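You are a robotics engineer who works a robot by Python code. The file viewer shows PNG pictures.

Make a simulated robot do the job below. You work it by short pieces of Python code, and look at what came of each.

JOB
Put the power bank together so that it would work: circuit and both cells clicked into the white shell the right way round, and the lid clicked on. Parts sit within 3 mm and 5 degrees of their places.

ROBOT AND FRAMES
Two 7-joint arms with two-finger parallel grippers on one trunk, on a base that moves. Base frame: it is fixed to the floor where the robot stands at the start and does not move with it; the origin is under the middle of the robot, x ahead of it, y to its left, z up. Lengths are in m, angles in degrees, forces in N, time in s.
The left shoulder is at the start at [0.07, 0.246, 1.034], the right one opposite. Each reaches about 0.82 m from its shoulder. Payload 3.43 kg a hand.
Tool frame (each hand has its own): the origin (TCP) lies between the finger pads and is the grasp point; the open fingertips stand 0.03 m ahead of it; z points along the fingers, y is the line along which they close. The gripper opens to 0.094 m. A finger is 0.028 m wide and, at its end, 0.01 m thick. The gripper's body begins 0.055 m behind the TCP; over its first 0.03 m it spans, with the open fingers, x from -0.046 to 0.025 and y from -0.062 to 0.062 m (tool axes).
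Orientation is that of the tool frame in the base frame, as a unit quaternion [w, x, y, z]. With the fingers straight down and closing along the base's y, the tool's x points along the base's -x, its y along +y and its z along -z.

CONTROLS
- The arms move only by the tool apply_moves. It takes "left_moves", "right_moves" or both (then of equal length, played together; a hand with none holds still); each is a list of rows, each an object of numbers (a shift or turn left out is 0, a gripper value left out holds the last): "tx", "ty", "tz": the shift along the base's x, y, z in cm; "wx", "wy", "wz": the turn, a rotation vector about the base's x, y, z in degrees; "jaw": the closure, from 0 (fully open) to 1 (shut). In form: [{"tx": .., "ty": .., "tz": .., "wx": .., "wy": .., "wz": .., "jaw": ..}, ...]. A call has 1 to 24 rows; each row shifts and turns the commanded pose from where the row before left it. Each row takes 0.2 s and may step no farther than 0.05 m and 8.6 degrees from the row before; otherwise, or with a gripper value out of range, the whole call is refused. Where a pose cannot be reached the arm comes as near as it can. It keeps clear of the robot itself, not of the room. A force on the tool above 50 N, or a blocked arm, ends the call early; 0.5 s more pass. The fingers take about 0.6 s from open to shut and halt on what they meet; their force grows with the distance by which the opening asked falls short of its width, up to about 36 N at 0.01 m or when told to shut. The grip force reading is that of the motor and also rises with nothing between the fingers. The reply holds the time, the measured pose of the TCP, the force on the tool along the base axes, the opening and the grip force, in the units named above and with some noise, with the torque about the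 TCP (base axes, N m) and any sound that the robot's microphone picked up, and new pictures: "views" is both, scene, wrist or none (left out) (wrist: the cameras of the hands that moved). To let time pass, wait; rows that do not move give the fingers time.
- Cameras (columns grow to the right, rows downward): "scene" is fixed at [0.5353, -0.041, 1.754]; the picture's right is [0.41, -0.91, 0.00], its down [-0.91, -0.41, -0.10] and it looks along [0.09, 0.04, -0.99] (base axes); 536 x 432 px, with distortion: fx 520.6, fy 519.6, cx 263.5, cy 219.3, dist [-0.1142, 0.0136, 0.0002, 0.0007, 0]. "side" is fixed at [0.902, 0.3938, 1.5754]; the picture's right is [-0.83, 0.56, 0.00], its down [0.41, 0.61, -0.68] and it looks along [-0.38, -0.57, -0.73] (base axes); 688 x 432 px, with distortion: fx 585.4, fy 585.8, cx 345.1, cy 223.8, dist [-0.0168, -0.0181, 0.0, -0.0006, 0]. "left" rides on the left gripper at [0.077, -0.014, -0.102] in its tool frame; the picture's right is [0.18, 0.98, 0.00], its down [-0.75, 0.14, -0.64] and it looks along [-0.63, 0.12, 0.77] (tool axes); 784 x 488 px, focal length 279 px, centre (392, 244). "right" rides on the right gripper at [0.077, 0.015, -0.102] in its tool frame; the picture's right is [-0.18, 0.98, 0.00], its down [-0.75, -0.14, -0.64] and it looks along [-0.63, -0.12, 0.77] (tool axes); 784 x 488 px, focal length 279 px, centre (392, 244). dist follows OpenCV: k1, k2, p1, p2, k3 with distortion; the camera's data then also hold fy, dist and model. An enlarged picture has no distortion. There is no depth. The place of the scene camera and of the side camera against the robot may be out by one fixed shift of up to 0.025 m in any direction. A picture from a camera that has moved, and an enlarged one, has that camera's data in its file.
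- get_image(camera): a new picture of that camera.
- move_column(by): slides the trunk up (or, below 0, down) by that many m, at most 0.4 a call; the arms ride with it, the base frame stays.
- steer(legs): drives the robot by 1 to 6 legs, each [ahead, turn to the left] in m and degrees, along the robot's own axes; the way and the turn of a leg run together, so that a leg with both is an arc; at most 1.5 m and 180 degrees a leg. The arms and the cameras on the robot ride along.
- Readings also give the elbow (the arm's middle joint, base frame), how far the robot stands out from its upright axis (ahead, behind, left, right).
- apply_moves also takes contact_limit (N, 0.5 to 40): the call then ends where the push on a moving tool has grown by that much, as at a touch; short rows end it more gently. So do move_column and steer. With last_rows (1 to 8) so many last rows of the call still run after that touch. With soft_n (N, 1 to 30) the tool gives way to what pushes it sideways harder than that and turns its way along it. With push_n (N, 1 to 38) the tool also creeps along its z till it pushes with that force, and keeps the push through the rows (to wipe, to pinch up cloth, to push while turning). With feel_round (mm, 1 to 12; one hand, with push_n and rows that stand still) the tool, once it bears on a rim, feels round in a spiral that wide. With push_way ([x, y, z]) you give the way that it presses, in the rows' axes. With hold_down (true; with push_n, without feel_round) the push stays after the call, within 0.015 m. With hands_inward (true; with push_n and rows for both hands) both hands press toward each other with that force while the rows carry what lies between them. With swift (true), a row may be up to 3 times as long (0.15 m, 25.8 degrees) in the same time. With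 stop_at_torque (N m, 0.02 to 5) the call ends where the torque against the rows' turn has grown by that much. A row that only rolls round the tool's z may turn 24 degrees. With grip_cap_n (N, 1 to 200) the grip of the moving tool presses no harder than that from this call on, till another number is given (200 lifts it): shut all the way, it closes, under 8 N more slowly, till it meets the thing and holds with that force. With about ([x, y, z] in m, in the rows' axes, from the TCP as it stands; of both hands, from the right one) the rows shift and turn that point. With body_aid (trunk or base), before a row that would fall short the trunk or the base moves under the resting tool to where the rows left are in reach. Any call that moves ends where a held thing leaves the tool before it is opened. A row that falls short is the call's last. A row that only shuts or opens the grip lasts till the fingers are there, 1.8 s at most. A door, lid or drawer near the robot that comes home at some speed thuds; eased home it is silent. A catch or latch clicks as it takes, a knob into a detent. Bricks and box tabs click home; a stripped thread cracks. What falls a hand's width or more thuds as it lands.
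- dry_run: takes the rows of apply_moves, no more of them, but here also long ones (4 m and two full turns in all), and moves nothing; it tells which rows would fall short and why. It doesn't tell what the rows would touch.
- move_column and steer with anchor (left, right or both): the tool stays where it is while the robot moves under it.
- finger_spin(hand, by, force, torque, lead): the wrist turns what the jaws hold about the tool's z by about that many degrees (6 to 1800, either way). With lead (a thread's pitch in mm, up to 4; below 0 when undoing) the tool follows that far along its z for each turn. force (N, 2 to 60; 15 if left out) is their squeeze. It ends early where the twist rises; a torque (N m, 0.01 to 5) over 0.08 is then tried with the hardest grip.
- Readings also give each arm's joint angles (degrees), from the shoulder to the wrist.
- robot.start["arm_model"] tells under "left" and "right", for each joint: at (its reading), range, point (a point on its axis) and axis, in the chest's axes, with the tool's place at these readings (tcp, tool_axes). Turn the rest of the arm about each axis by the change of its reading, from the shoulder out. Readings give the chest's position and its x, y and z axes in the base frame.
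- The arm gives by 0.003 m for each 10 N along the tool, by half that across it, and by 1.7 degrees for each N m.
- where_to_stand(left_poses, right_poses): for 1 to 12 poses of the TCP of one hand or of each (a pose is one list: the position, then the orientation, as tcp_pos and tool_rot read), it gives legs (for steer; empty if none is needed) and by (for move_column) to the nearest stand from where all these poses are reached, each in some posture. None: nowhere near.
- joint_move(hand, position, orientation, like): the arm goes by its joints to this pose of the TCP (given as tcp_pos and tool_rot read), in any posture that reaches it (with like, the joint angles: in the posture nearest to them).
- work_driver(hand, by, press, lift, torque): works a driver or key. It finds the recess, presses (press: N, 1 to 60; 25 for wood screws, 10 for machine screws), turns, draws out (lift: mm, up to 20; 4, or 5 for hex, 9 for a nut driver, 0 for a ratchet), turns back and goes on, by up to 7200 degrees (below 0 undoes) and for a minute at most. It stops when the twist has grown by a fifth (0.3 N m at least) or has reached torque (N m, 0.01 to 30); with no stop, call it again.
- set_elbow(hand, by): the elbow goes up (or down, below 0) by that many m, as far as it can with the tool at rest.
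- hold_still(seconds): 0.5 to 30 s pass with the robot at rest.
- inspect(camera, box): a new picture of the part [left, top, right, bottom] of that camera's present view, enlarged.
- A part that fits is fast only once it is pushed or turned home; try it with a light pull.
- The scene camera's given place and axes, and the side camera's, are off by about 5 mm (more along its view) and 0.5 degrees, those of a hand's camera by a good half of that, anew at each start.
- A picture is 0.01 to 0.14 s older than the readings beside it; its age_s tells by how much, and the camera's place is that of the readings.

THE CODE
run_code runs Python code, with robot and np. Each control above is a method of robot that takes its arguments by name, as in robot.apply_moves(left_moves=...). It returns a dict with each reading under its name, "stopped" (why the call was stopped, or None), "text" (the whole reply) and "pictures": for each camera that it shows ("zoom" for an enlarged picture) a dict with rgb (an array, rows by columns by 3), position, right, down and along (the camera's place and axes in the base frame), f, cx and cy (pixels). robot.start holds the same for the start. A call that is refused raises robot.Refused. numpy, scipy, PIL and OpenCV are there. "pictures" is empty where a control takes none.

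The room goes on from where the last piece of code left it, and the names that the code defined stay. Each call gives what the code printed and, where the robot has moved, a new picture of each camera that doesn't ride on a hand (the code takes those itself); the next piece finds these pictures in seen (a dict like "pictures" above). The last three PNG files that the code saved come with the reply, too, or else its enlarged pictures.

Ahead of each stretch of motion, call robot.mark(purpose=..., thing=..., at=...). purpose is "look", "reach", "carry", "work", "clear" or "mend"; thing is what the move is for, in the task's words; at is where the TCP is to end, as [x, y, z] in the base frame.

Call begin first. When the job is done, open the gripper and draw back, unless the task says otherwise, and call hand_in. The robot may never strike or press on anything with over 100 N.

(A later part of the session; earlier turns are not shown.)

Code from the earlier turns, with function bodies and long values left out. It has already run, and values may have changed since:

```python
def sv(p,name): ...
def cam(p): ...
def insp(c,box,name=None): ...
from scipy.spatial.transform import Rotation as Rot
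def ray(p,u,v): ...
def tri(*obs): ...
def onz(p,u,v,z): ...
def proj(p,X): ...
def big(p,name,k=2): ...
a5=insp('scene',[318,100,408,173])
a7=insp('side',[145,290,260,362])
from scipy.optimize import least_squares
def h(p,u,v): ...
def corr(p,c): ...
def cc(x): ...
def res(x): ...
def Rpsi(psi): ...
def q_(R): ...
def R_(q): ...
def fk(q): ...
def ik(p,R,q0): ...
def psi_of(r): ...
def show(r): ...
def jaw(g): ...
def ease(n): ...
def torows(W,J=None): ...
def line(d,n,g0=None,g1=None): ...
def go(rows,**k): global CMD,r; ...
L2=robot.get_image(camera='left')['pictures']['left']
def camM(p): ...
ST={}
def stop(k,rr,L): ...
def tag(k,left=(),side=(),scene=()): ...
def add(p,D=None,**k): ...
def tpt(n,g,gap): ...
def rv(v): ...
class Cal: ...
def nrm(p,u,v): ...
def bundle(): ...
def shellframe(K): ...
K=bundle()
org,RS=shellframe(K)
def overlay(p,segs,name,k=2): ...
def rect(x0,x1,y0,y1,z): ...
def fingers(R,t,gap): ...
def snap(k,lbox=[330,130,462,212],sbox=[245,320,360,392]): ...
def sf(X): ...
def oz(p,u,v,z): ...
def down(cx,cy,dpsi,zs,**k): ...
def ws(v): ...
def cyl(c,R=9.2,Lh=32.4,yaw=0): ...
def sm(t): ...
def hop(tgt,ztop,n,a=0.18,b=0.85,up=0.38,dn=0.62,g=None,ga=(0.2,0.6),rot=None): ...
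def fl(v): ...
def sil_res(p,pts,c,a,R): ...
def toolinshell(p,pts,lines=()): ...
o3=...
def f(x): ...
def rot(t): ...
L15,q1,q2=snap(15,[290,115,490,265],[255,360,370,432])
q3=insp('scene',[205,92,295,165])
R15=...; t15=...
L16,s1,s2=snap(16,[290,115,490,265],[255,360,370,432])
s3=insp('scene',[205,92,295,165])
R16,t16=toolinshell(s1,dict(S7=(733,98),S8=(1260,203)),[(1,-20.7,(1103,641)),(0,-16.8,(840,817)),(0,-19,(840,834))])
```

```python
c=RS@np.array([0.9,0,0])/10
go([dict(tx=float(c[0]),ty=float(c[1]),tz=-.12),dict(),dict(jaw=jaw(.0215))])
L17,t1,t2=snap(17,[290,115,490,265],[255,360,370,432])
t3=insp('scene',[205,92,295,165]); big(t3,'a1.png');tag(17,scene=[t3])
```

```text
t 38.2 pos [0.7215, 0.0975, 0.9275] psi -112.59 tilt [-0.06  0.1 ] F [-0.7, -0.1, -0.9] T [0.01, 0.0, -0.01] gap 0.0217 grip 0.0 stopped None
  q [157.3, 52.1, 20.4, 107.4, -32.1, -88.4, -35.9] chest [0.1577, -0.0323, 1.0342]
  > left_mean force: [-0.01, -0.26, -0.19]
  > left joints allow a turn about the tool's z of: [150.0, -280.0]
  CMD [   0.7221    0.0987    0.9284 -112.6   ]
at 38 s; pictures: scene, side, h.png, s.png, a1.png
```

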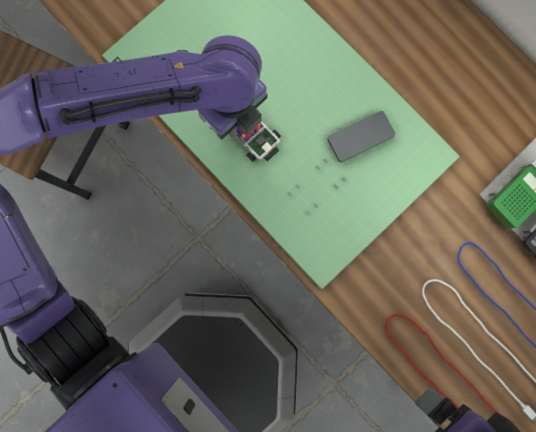

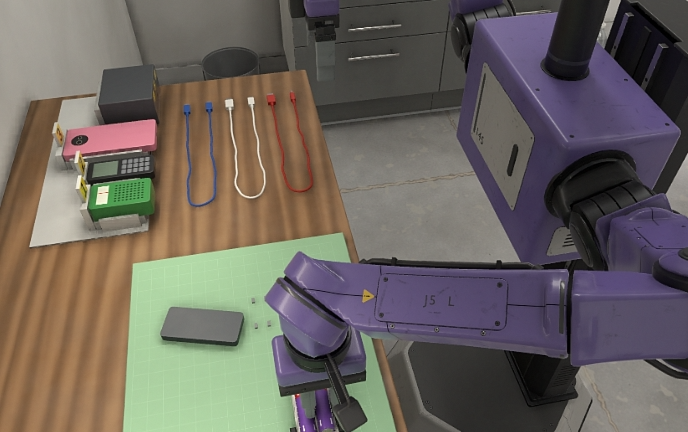

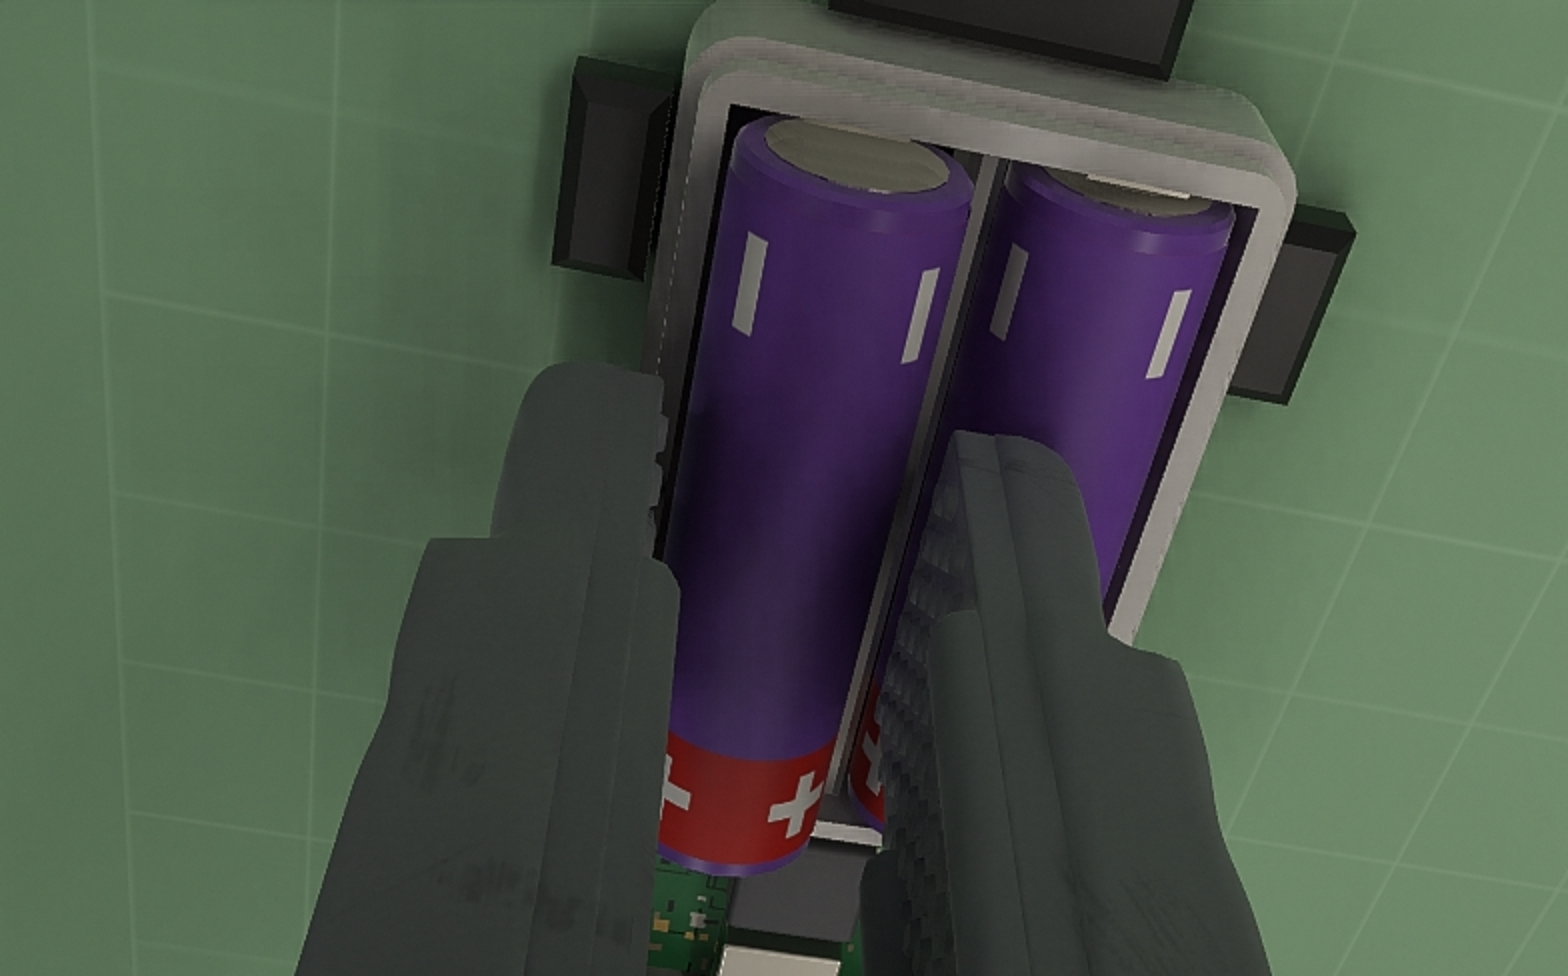

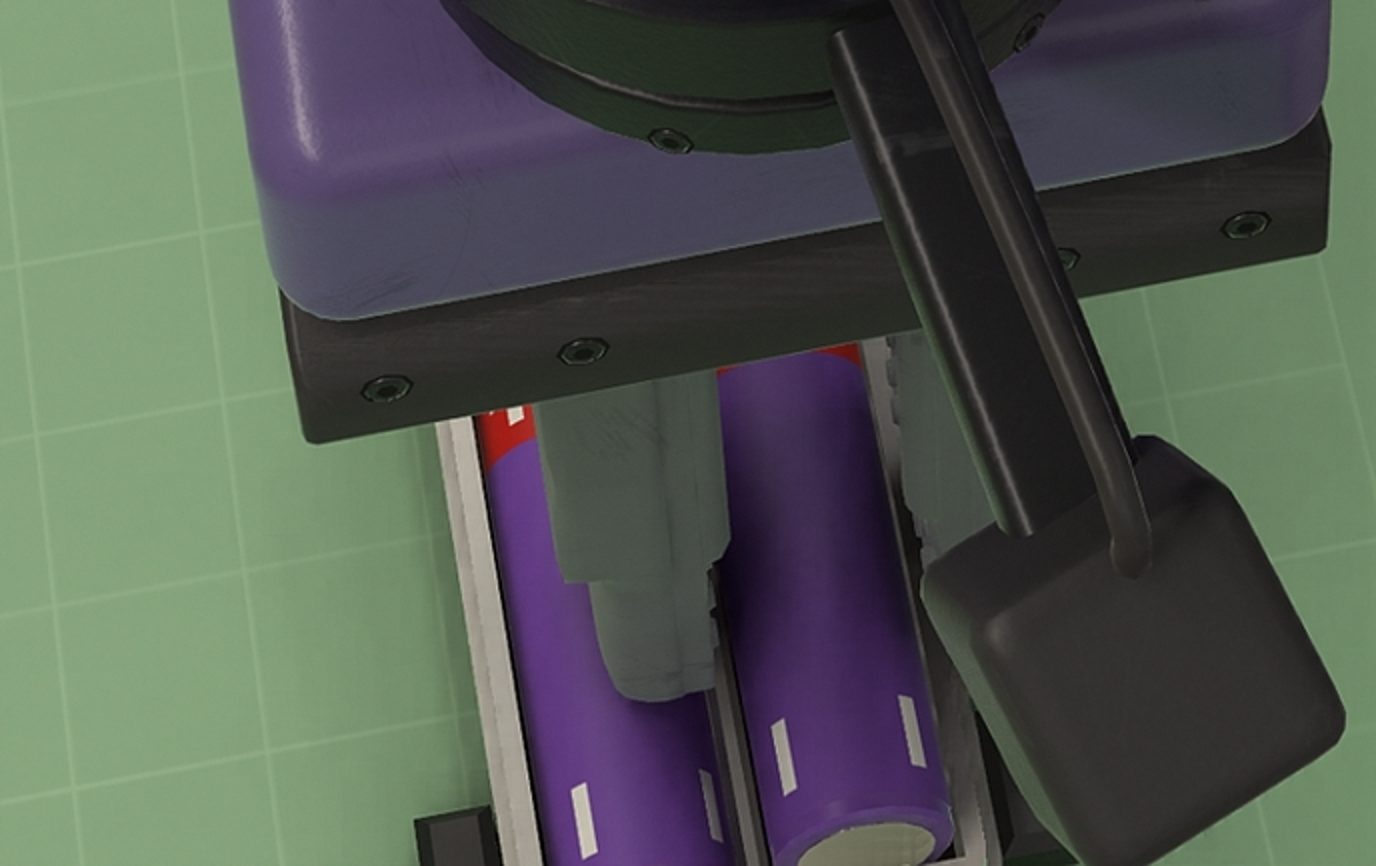

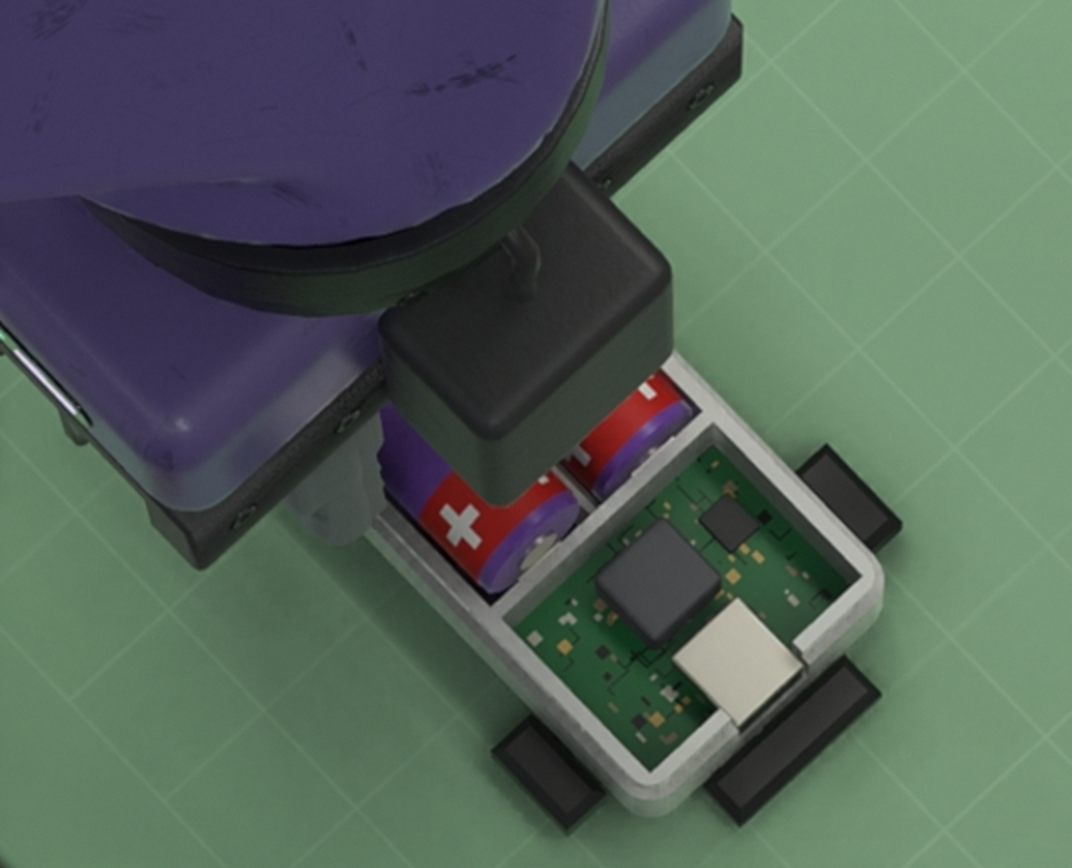

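```python
robot.mark(purpose='work',thing='second cell',at=fl(ws([16.5,10.8,35.5])))
go([dict(tz=.45),dict(tz=.5),dict(tz=.27,jaw=jaw(.018)),dict(jaw=1.0)])
go([dict(tz=-.2)]*9,contact_limit=18)
L18,u1,u2=snap(18,[290,115,490,265],[255,360,370,432])
u3=insp('scene',[205,92,295,165]); big(u3,'a1.png');tag(18,scene=[u3])
```

```text
t 39.7 pos [0.7218, 0.0974, 0.9386] psi -112.59 tilt [-0.06  0.1 ] F [0.2, -0.2, 0.2] T [-0.02, -0.01, -0.03] gap 0.0001 grip 27.5 stopped None
  q [158.6, 51.7, 20.3, 107.0, -30.5, -90.0, -35.9] chest [0.1576, -0.0323, 1.0342]
  > left joints allow a turn about the tool's z of: [150.0, -270.0]
  CMD [   0.7221    0.0987    0.9406 -112.6   ]
t 41.8 pos [0.7216, 0.0985, 0.9276] psi -112.43 tilt [0.25 0.03] F [0.6, 2.2, 12.0] T [-0.09, 0.06, 0.01] gap 0.0001 grip 28.2 stopped None
  q [157.3, 52.0, 20.0, 107.5, -32.6, -87.7, -36.4] chest [0.1555, -0.0321, 1.0346]
  > left joints allow a turn about the tool's z of: [150.0, -280.0]
  > heard: snap
  CMD [   0.7221    0.0987    0.9226 -112.6   ]
at 42 s; pictures: scene, side, h.png, s.png, a1.png
```

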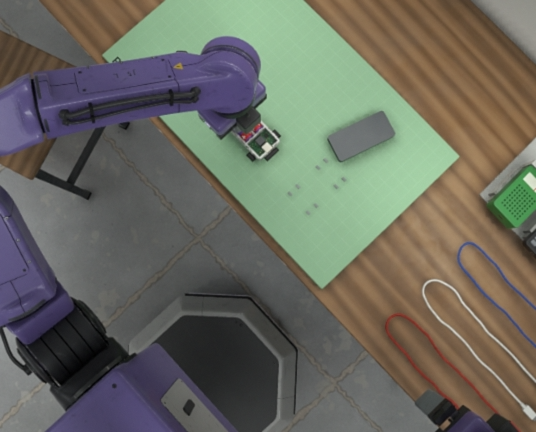

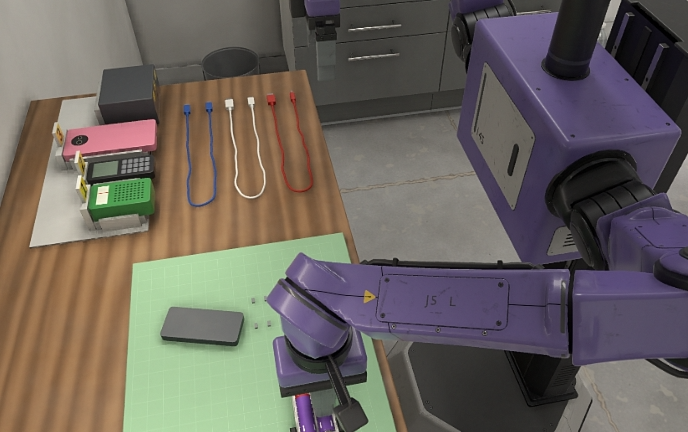

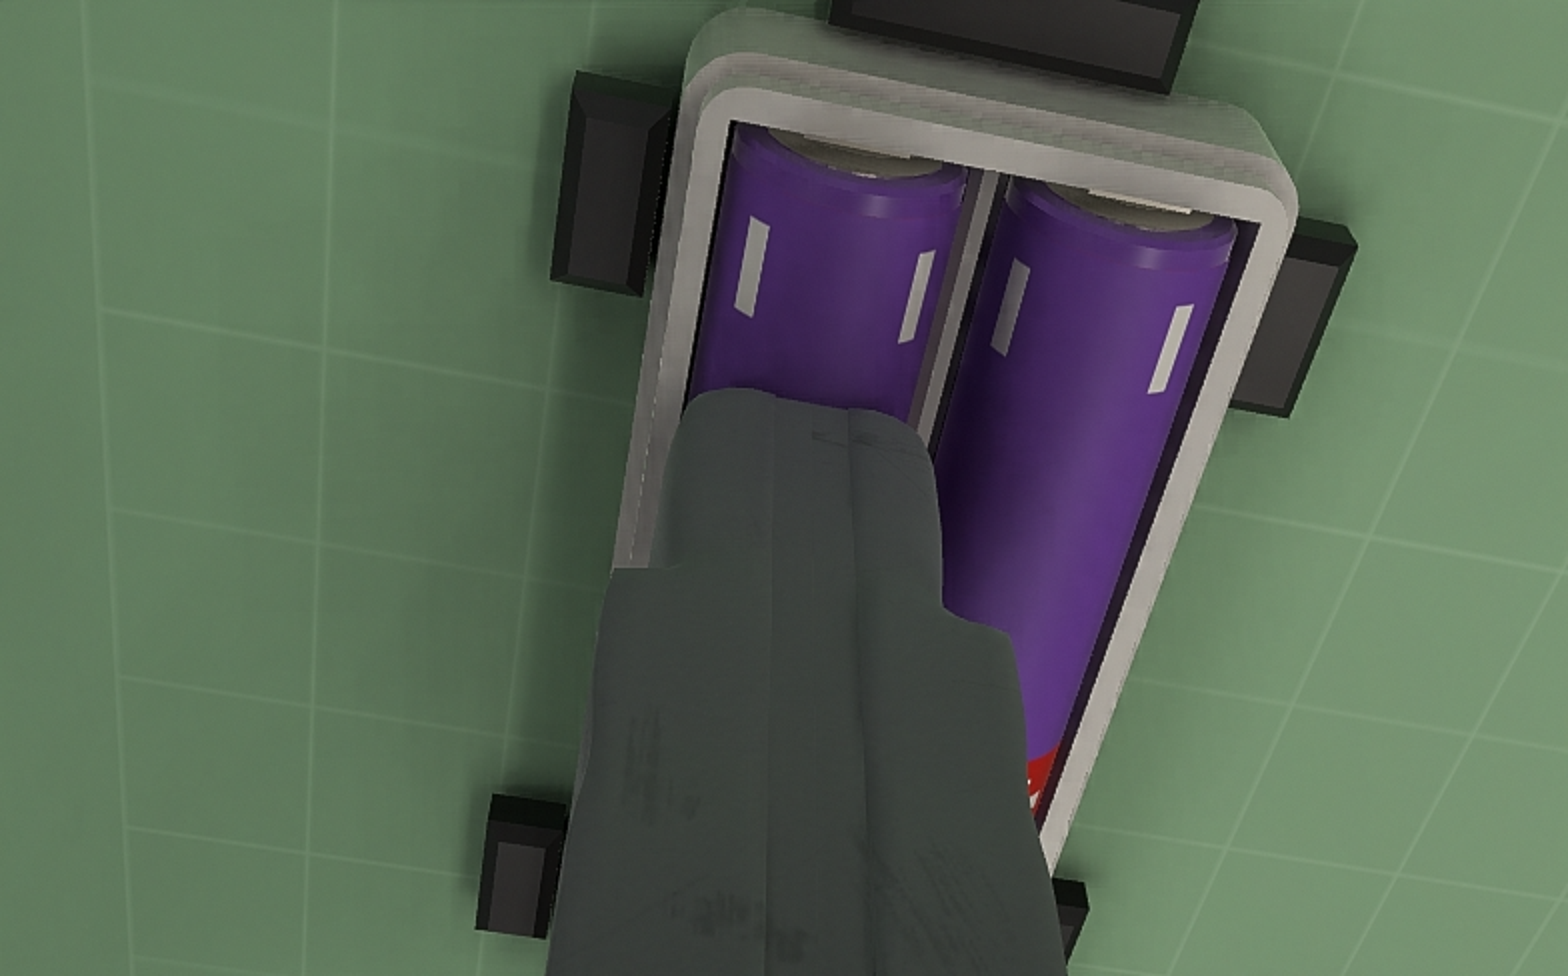

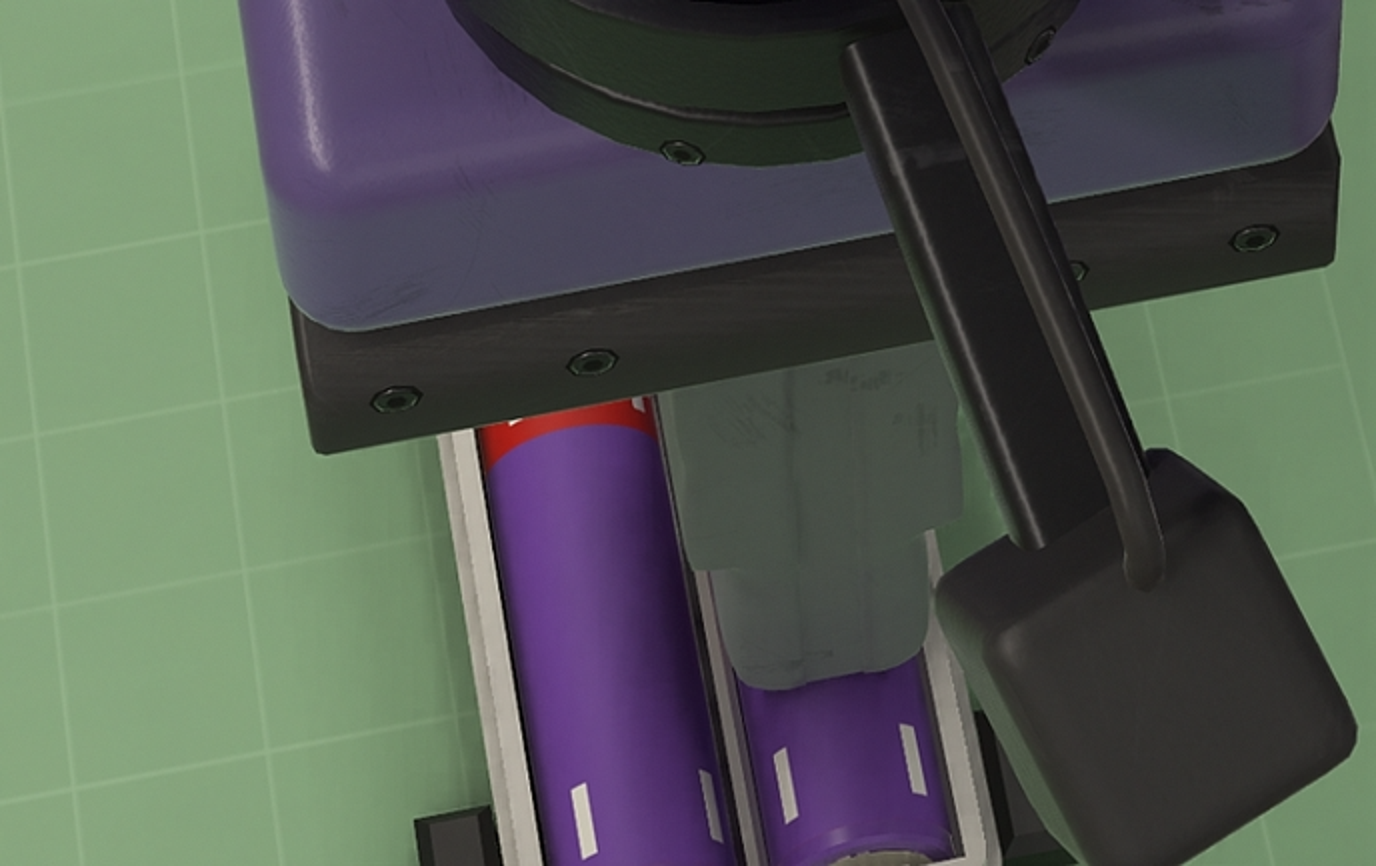

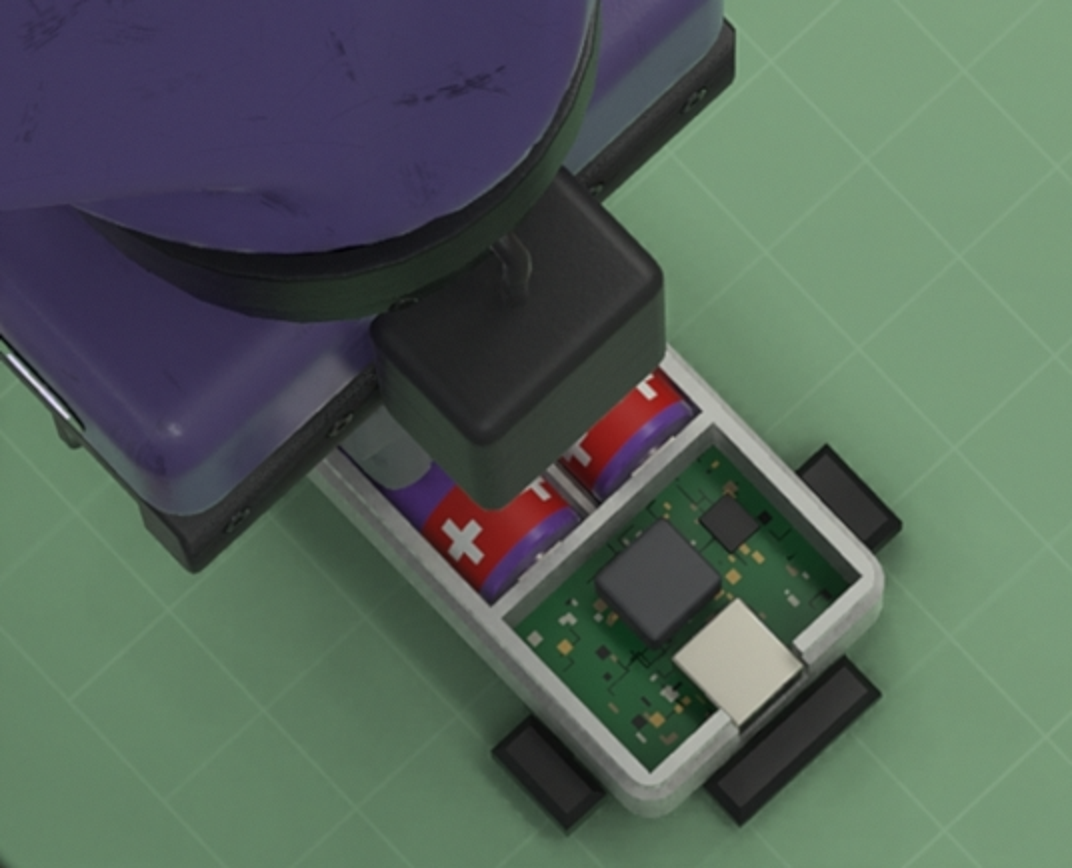

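```python
LE=[(a5,1,1,[(140,421),(740,132)]),(a5,0,1,[(783,147),(910,386)]),(a5,1,-1,[(293,723),(895,426)]),(a5,0,-1,[(124,468),(247,706)]),
    (a7,0,-1,[(1176,293),(1101,596)]),(a7,1,1,[(205,550),(1050,621)]),(a7,0,1,[(184,515),(287,228)]),(a7,1,-1,[(340,199),(1150,264)]),
    (L2,1,1,[(0,71),(470,261)]),(L2,0,-1,[(520,85),(498,252)])]
def f(x):
    Rz=Rot.from_euler('z',x[3],degrees=True).as_matrix();o=[]
    for p_,a,sg,pts in LE:
        for u,v in pts: o.append((Rz.T@(onz(K.cam(p_),u/2,v/2,x[2]/1000)*1000-x[:3]))[a]-sg*x[4+a]/2)
    return o
s=least_squares(f,[795,-100,889,-40,108,50]);LID=s.x;print(LID,np.round(s.fun,2),sf(LID[:3]/1000))
def rr(L,Wd,rad,z):
    o=[]
    for k,(sx,sy) in enumerate([(1,1),(-1,1),(-1,-1),(1,-1)]):
        for a in np.linspace(k*np.pi/2,(k+1)*np.pi/2,8): o.append([sx*(L/2-rad)+rad*np.cos(a),sy*(Wd/2-rad)+rad*np.sin(a),z])
    return np.array(o+o[:1])
Rl=Rot.from_euler('z',LID[3],degrees=True).as_matrix()
overlay(K.cam(a7),[((rr(LID[4],LID[5],5,z)@Rl.T+LID[:3])/1000,(255,255,0)) for z in(0,-12)],'o1.png')
R18,t18=toolinshell(u1,dict(S7=(730,120),S8=(1260,224)),[(1,-20.7,(1039,836)),(1,20.7,(683,403))]);print(t18)
overlay(K.cam(u1,True),[((rr(*a)-t18)@R18/1000,c) for a,c in [((LID[4],LID[5],5,-3),(255,255,0)),((LID[4],LID[5],5,-15.7),(255,255,0)),((104,46.2,3,0),(255,0,0))]],'o2.png')
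```

```text
[ 793.3475 -100.5446  888.6502  -39.3055  107.083    48.6944] [ 0.57  0.13  0.29  0.32  0.03  0.28  0.18  0.18  0.3  -0.02 -0.05 -0.02 -0.4  -0.22 -0.14 -0.16 -0.31 -0.31 -0.37 -0.27] [-139.1623 -131.3059   -4.4301]
corr [-0.0124  1.0697 -0.7902  1.116  -0.7336 -3.092 ] res [ 0.3 -0.   0.1  0.1 -0.8  0.1 -0.   1.5 -1.1  0.4 -0.2 -1. ]
[17.3624 11.0987 34.7609]
at 42 s; pictures: o1.png, o2.png
```

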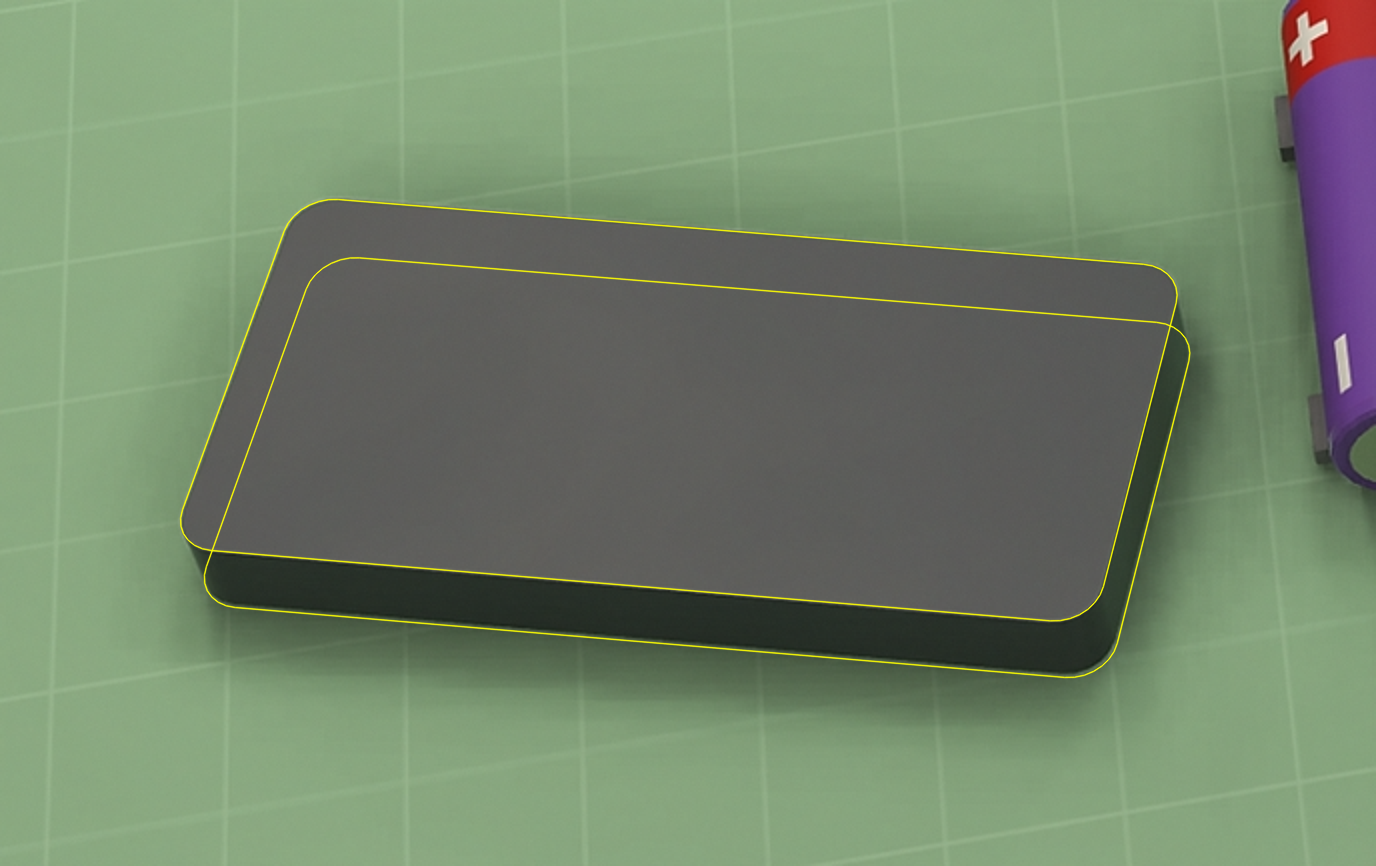

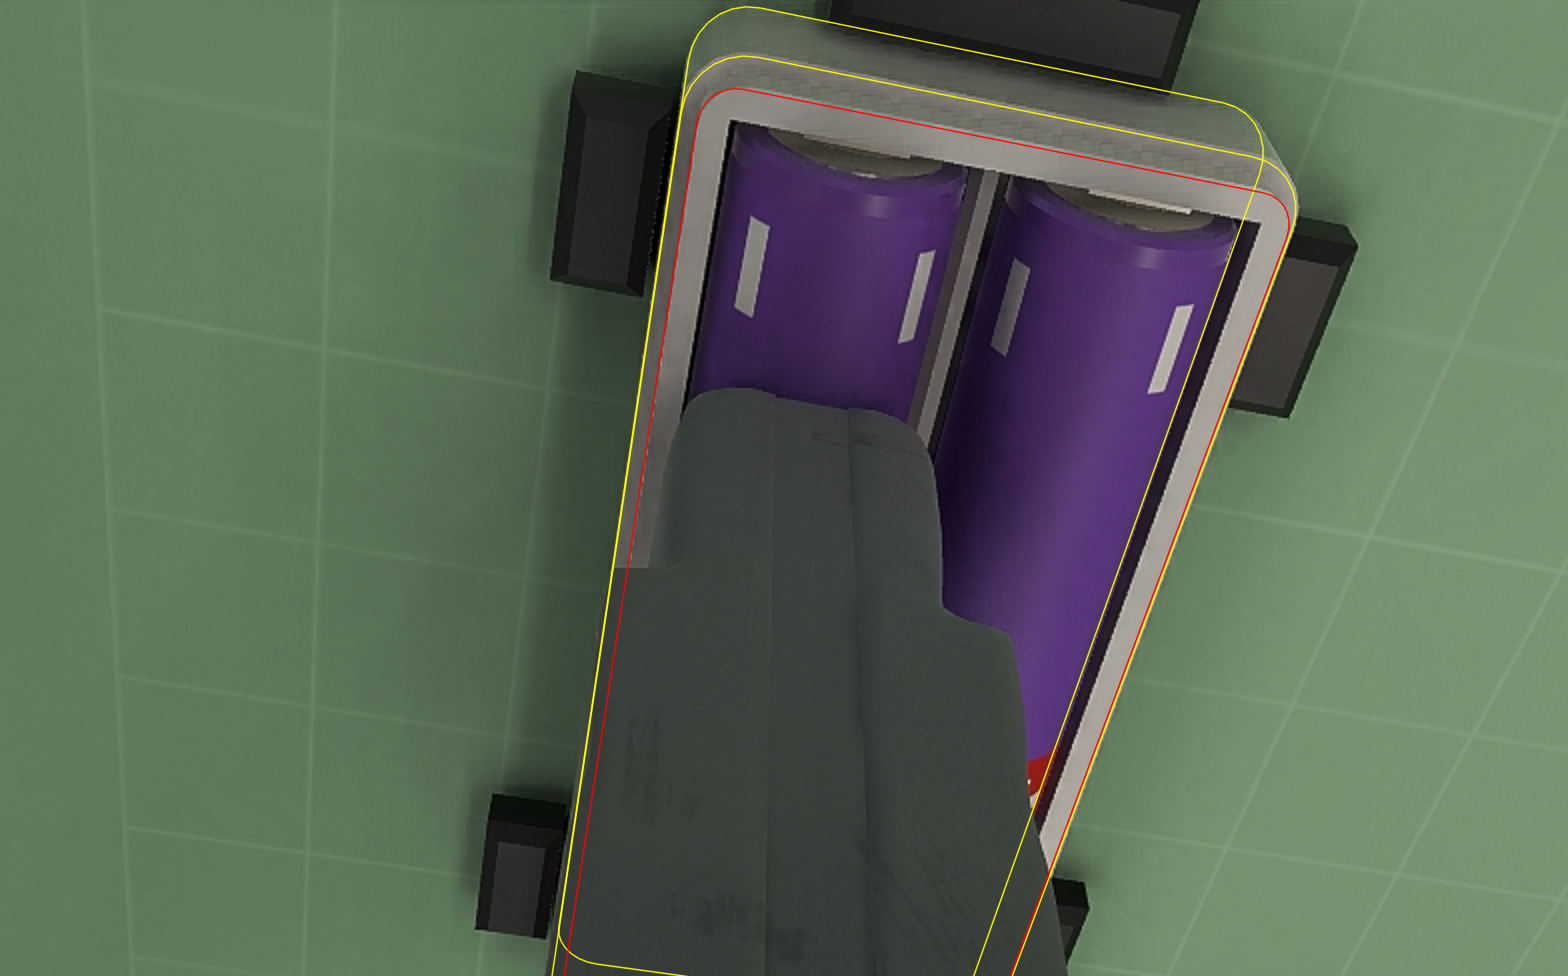

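```python
tL=np.array([0.7930,-0.1002,0.9108,-39.4])
rows,W=hop(tL,0.95,17,a=0.08,b=0.86,up=0.28,dn=0.66,g=(0,.064),ga=(.2,.65),rot=lambda t:0.6*np.clip((t-.12)/.72,0,1)+0.4*sm((t-.12)/.72))
dr=robot.dry_run(left_moves=rows)['text'];print(dr,max(abs(x['wz']) for x in rows));print(W[:4],W[-5:])
if dr.startswith('every row'):
    robot.mark(purpose='reach',thing='lid',at=fl(tL))
    go(rows)
    L19,v1,v2=snap(19,[270,60,530,280],[255,360,370,432])
    v3=insp('scene',[205,92,295,165]); big(v3,'a1.png');tag(19,scene=[v3])
```

```text
every row is in reach 7.157412223721579
[[   0.7221    0.0987    0.9226 -112.6   ]
 [   0.7221    0.0987    0.9257 -112.6   ]
 [   0.7226    0.0973    0.933  -112.6   ]
 [   0.7251    0.0903    0.9415 -108.6432]] [[  0.7901  -0.092    0.9411 -44.8866]
 [  0.7925  -0.0989   0.9315 -40.45  ]
 [  0.793   -0.1002   0.9216 -39.4   ]
 [  0.793   -0.1002   0.9139 -39.4   ]
 [  0.793   -0.1002   0.9108 -39.4   ]]
t 45.6 pos [0.7931, -0.1031, 0.9098] psi -39.37 tilt [-0.11  0.04] F [0.7, 0.1, -0.8] T [-0.01, -0.02, 0.0] gap 0.0637 grip 0.0 stopped None
  q [131.0, 8.6, 22.6, 68.6, -1.4, -80.3, 25.6] chest [0.1565, -0.0324, 1.0329]
  > left joints allow a turn about the tool's z of: [230.0, -170.0]
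  CMD [  0.793   -0.1002   0.9108 -39.4   ]
at 46 s; pictures: scene, side, h.png, s.png, a1.png
```

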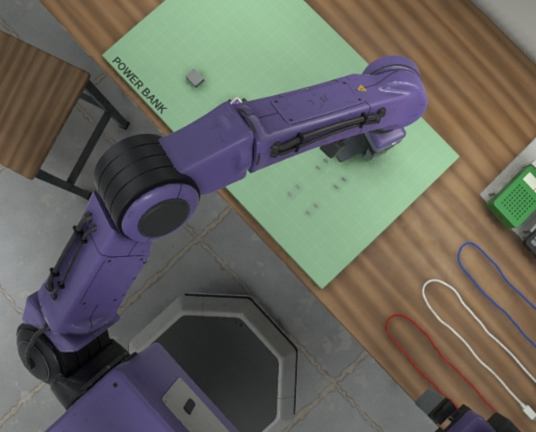

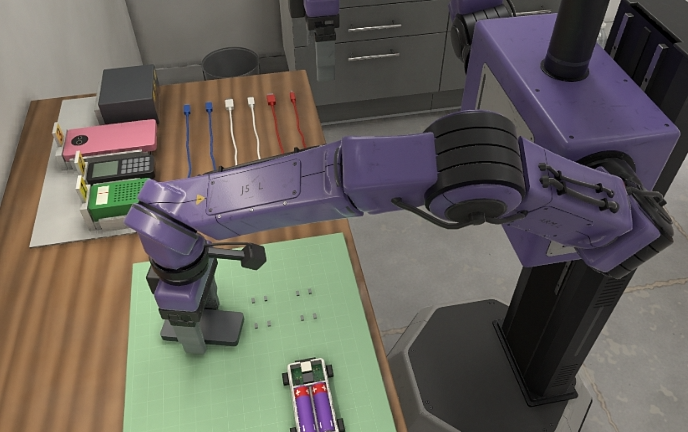

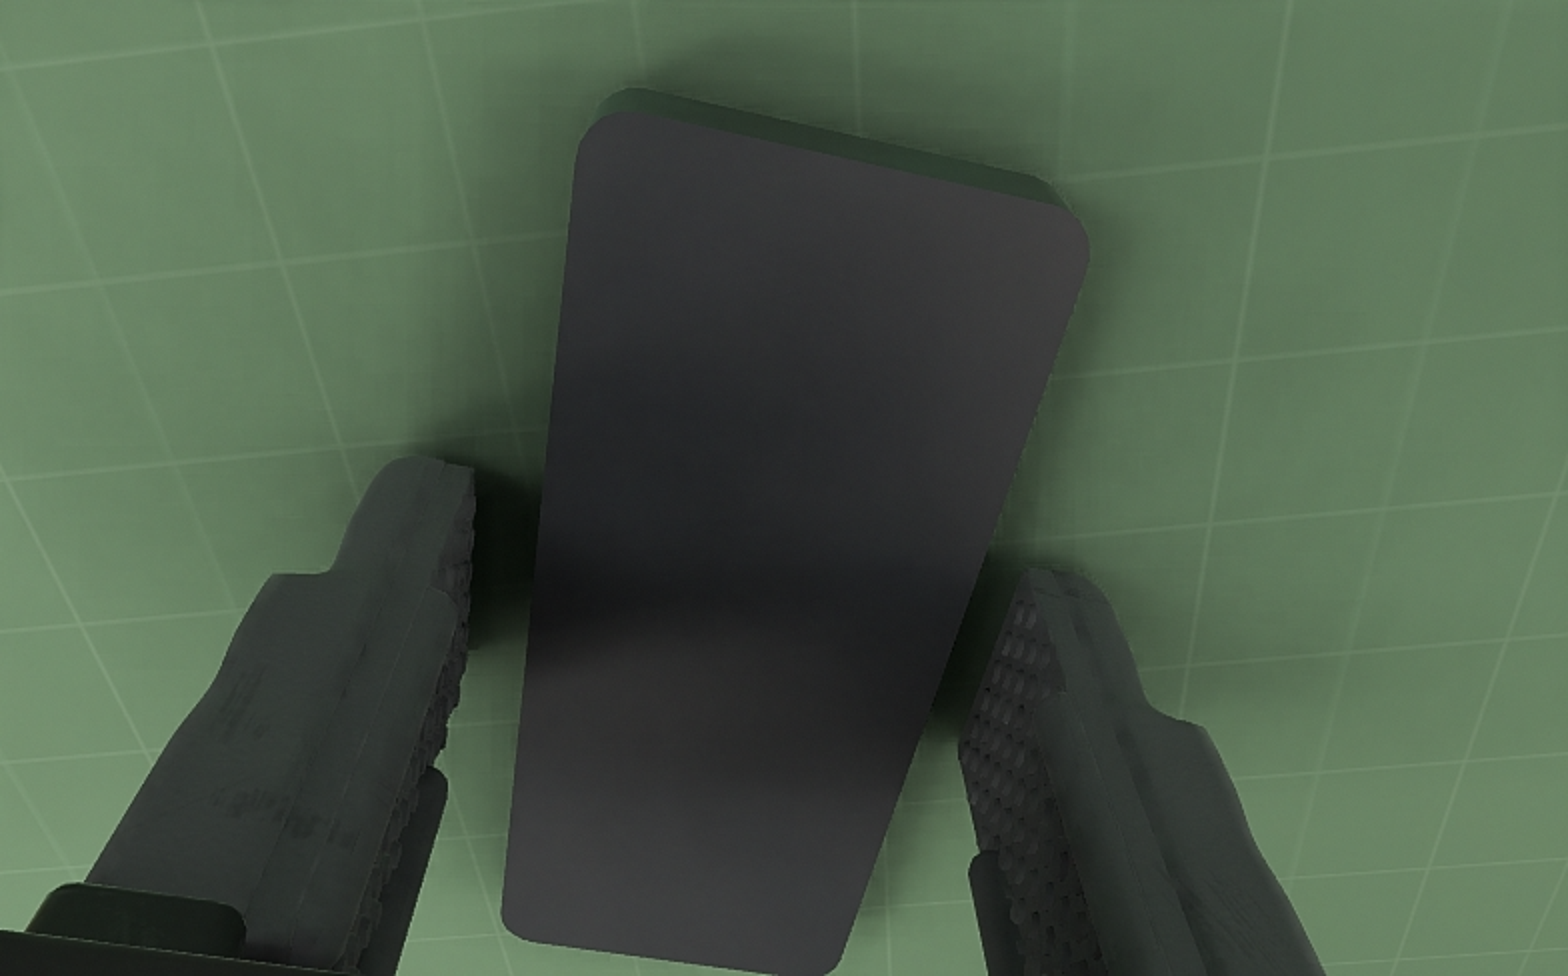

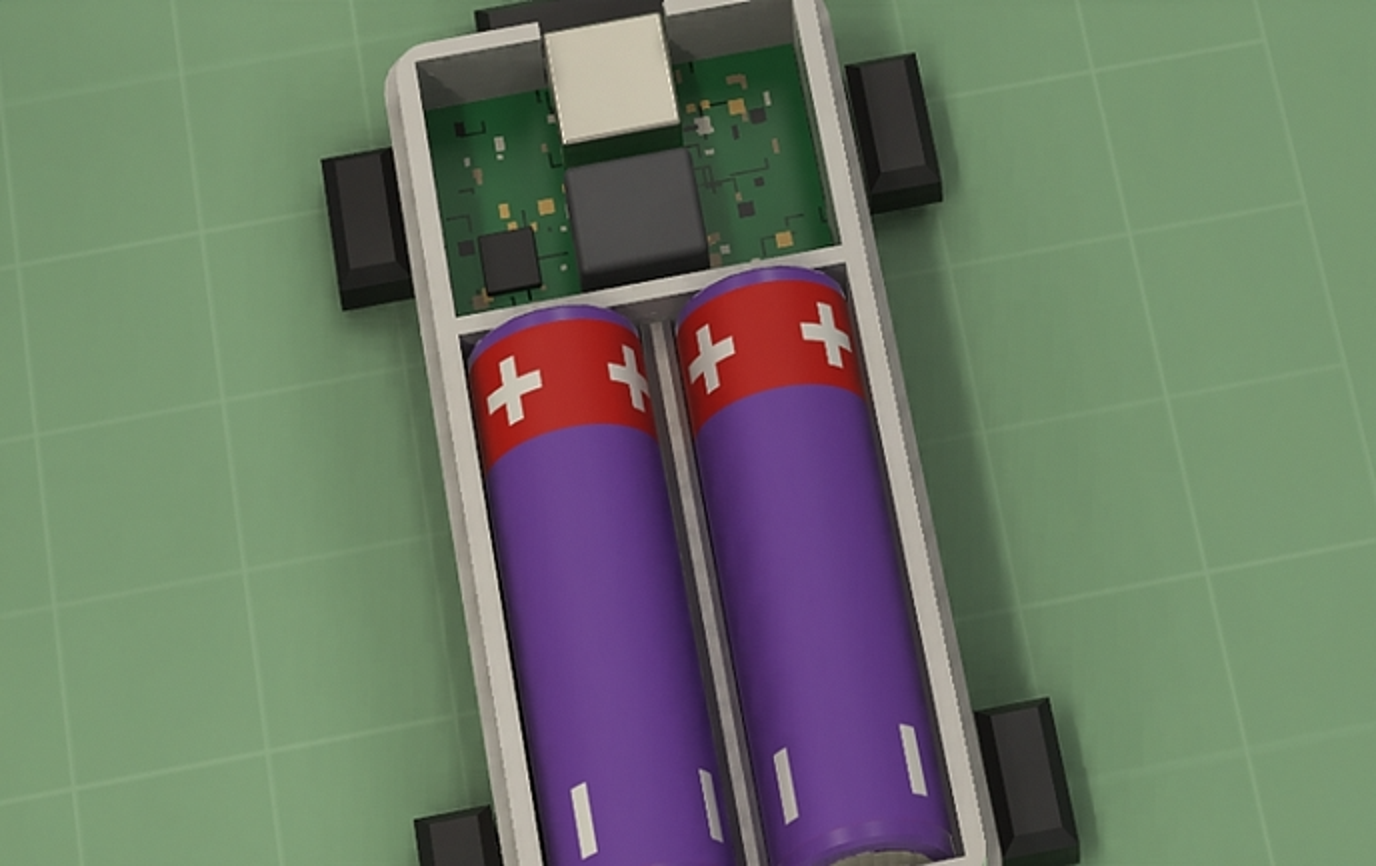

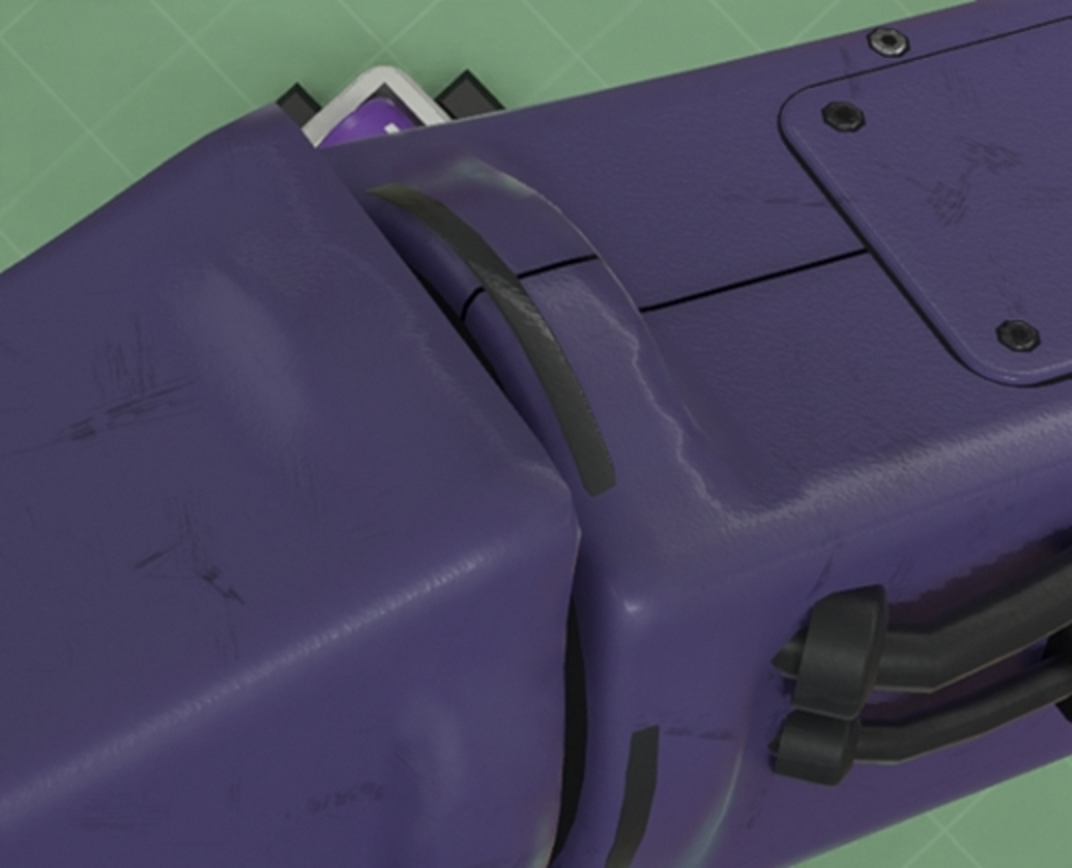

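```python
def lidtool(p,E):
    ct=K.cam(p,True)
    def f(x):
        R=rv(np.radians(x[3:6]));o=[]
        for a,sg,pts in E:
            for u,v in pts:
                oo,dd=ray(ct,u/2,v/2);oo=R.T@(oo*1000-x[:3]);dd=R.T@dd;o.append((oo-dd*oo[2]/dd[2])[a]-sg*LID[4+a]/2)
        return np.r_[o,x[3:5]*.3]
    s=least_squares(f,[0,0,21,0,0,0]);print(s.x,np.round(s.fun,2));return s.x
x=lidtool(v1,[(0,1,[(650,114),(1040,203)]),(0,-1,[(535,942),(770,972)]),(1,-1,[(576,165),(502,905)]),(1,1,[(1086,270),(845,950)])])
c=ST[19][0]@np.array([x[0],x[1],0])/10
go([dict(tx=float(c[0]),ty=float(c[1]),jaw=jaw(.056)),dict(jaw=1.0)])
L20,w1,w2=snap(20,[270,60,530,290],[145,290,260,362])
```

```text
[ 0.3038  0.4196 21.3668  0.2727  0.3871  0.0791] [ 0.07 -0.17 -0.05  0.15  0.01 -0.23 -0.02  0.24  0.08  0.12]
t 47.0 pos [0.7921, -0.1017, 0.9103] psi -39.37 tilt [-0.18  0.19] F [0.1, -0.1, 0.1] T [0.01, -0.01, 0.02] gap 0.0481 grip 36.5 stopped None
  q [131.1, 8.7, 22.5, 68.7, -1.4, -80.3, 25.6] chest [0.1565, -0.0324, 1.0329]
  > left joints allow a turn about the tool's z of: [230.0, -170.0]
  CMD [  0.793   -0.0997   0.9108 -39.4   ]
at 47 s; pictures: scene, side, h.png, s.png
```

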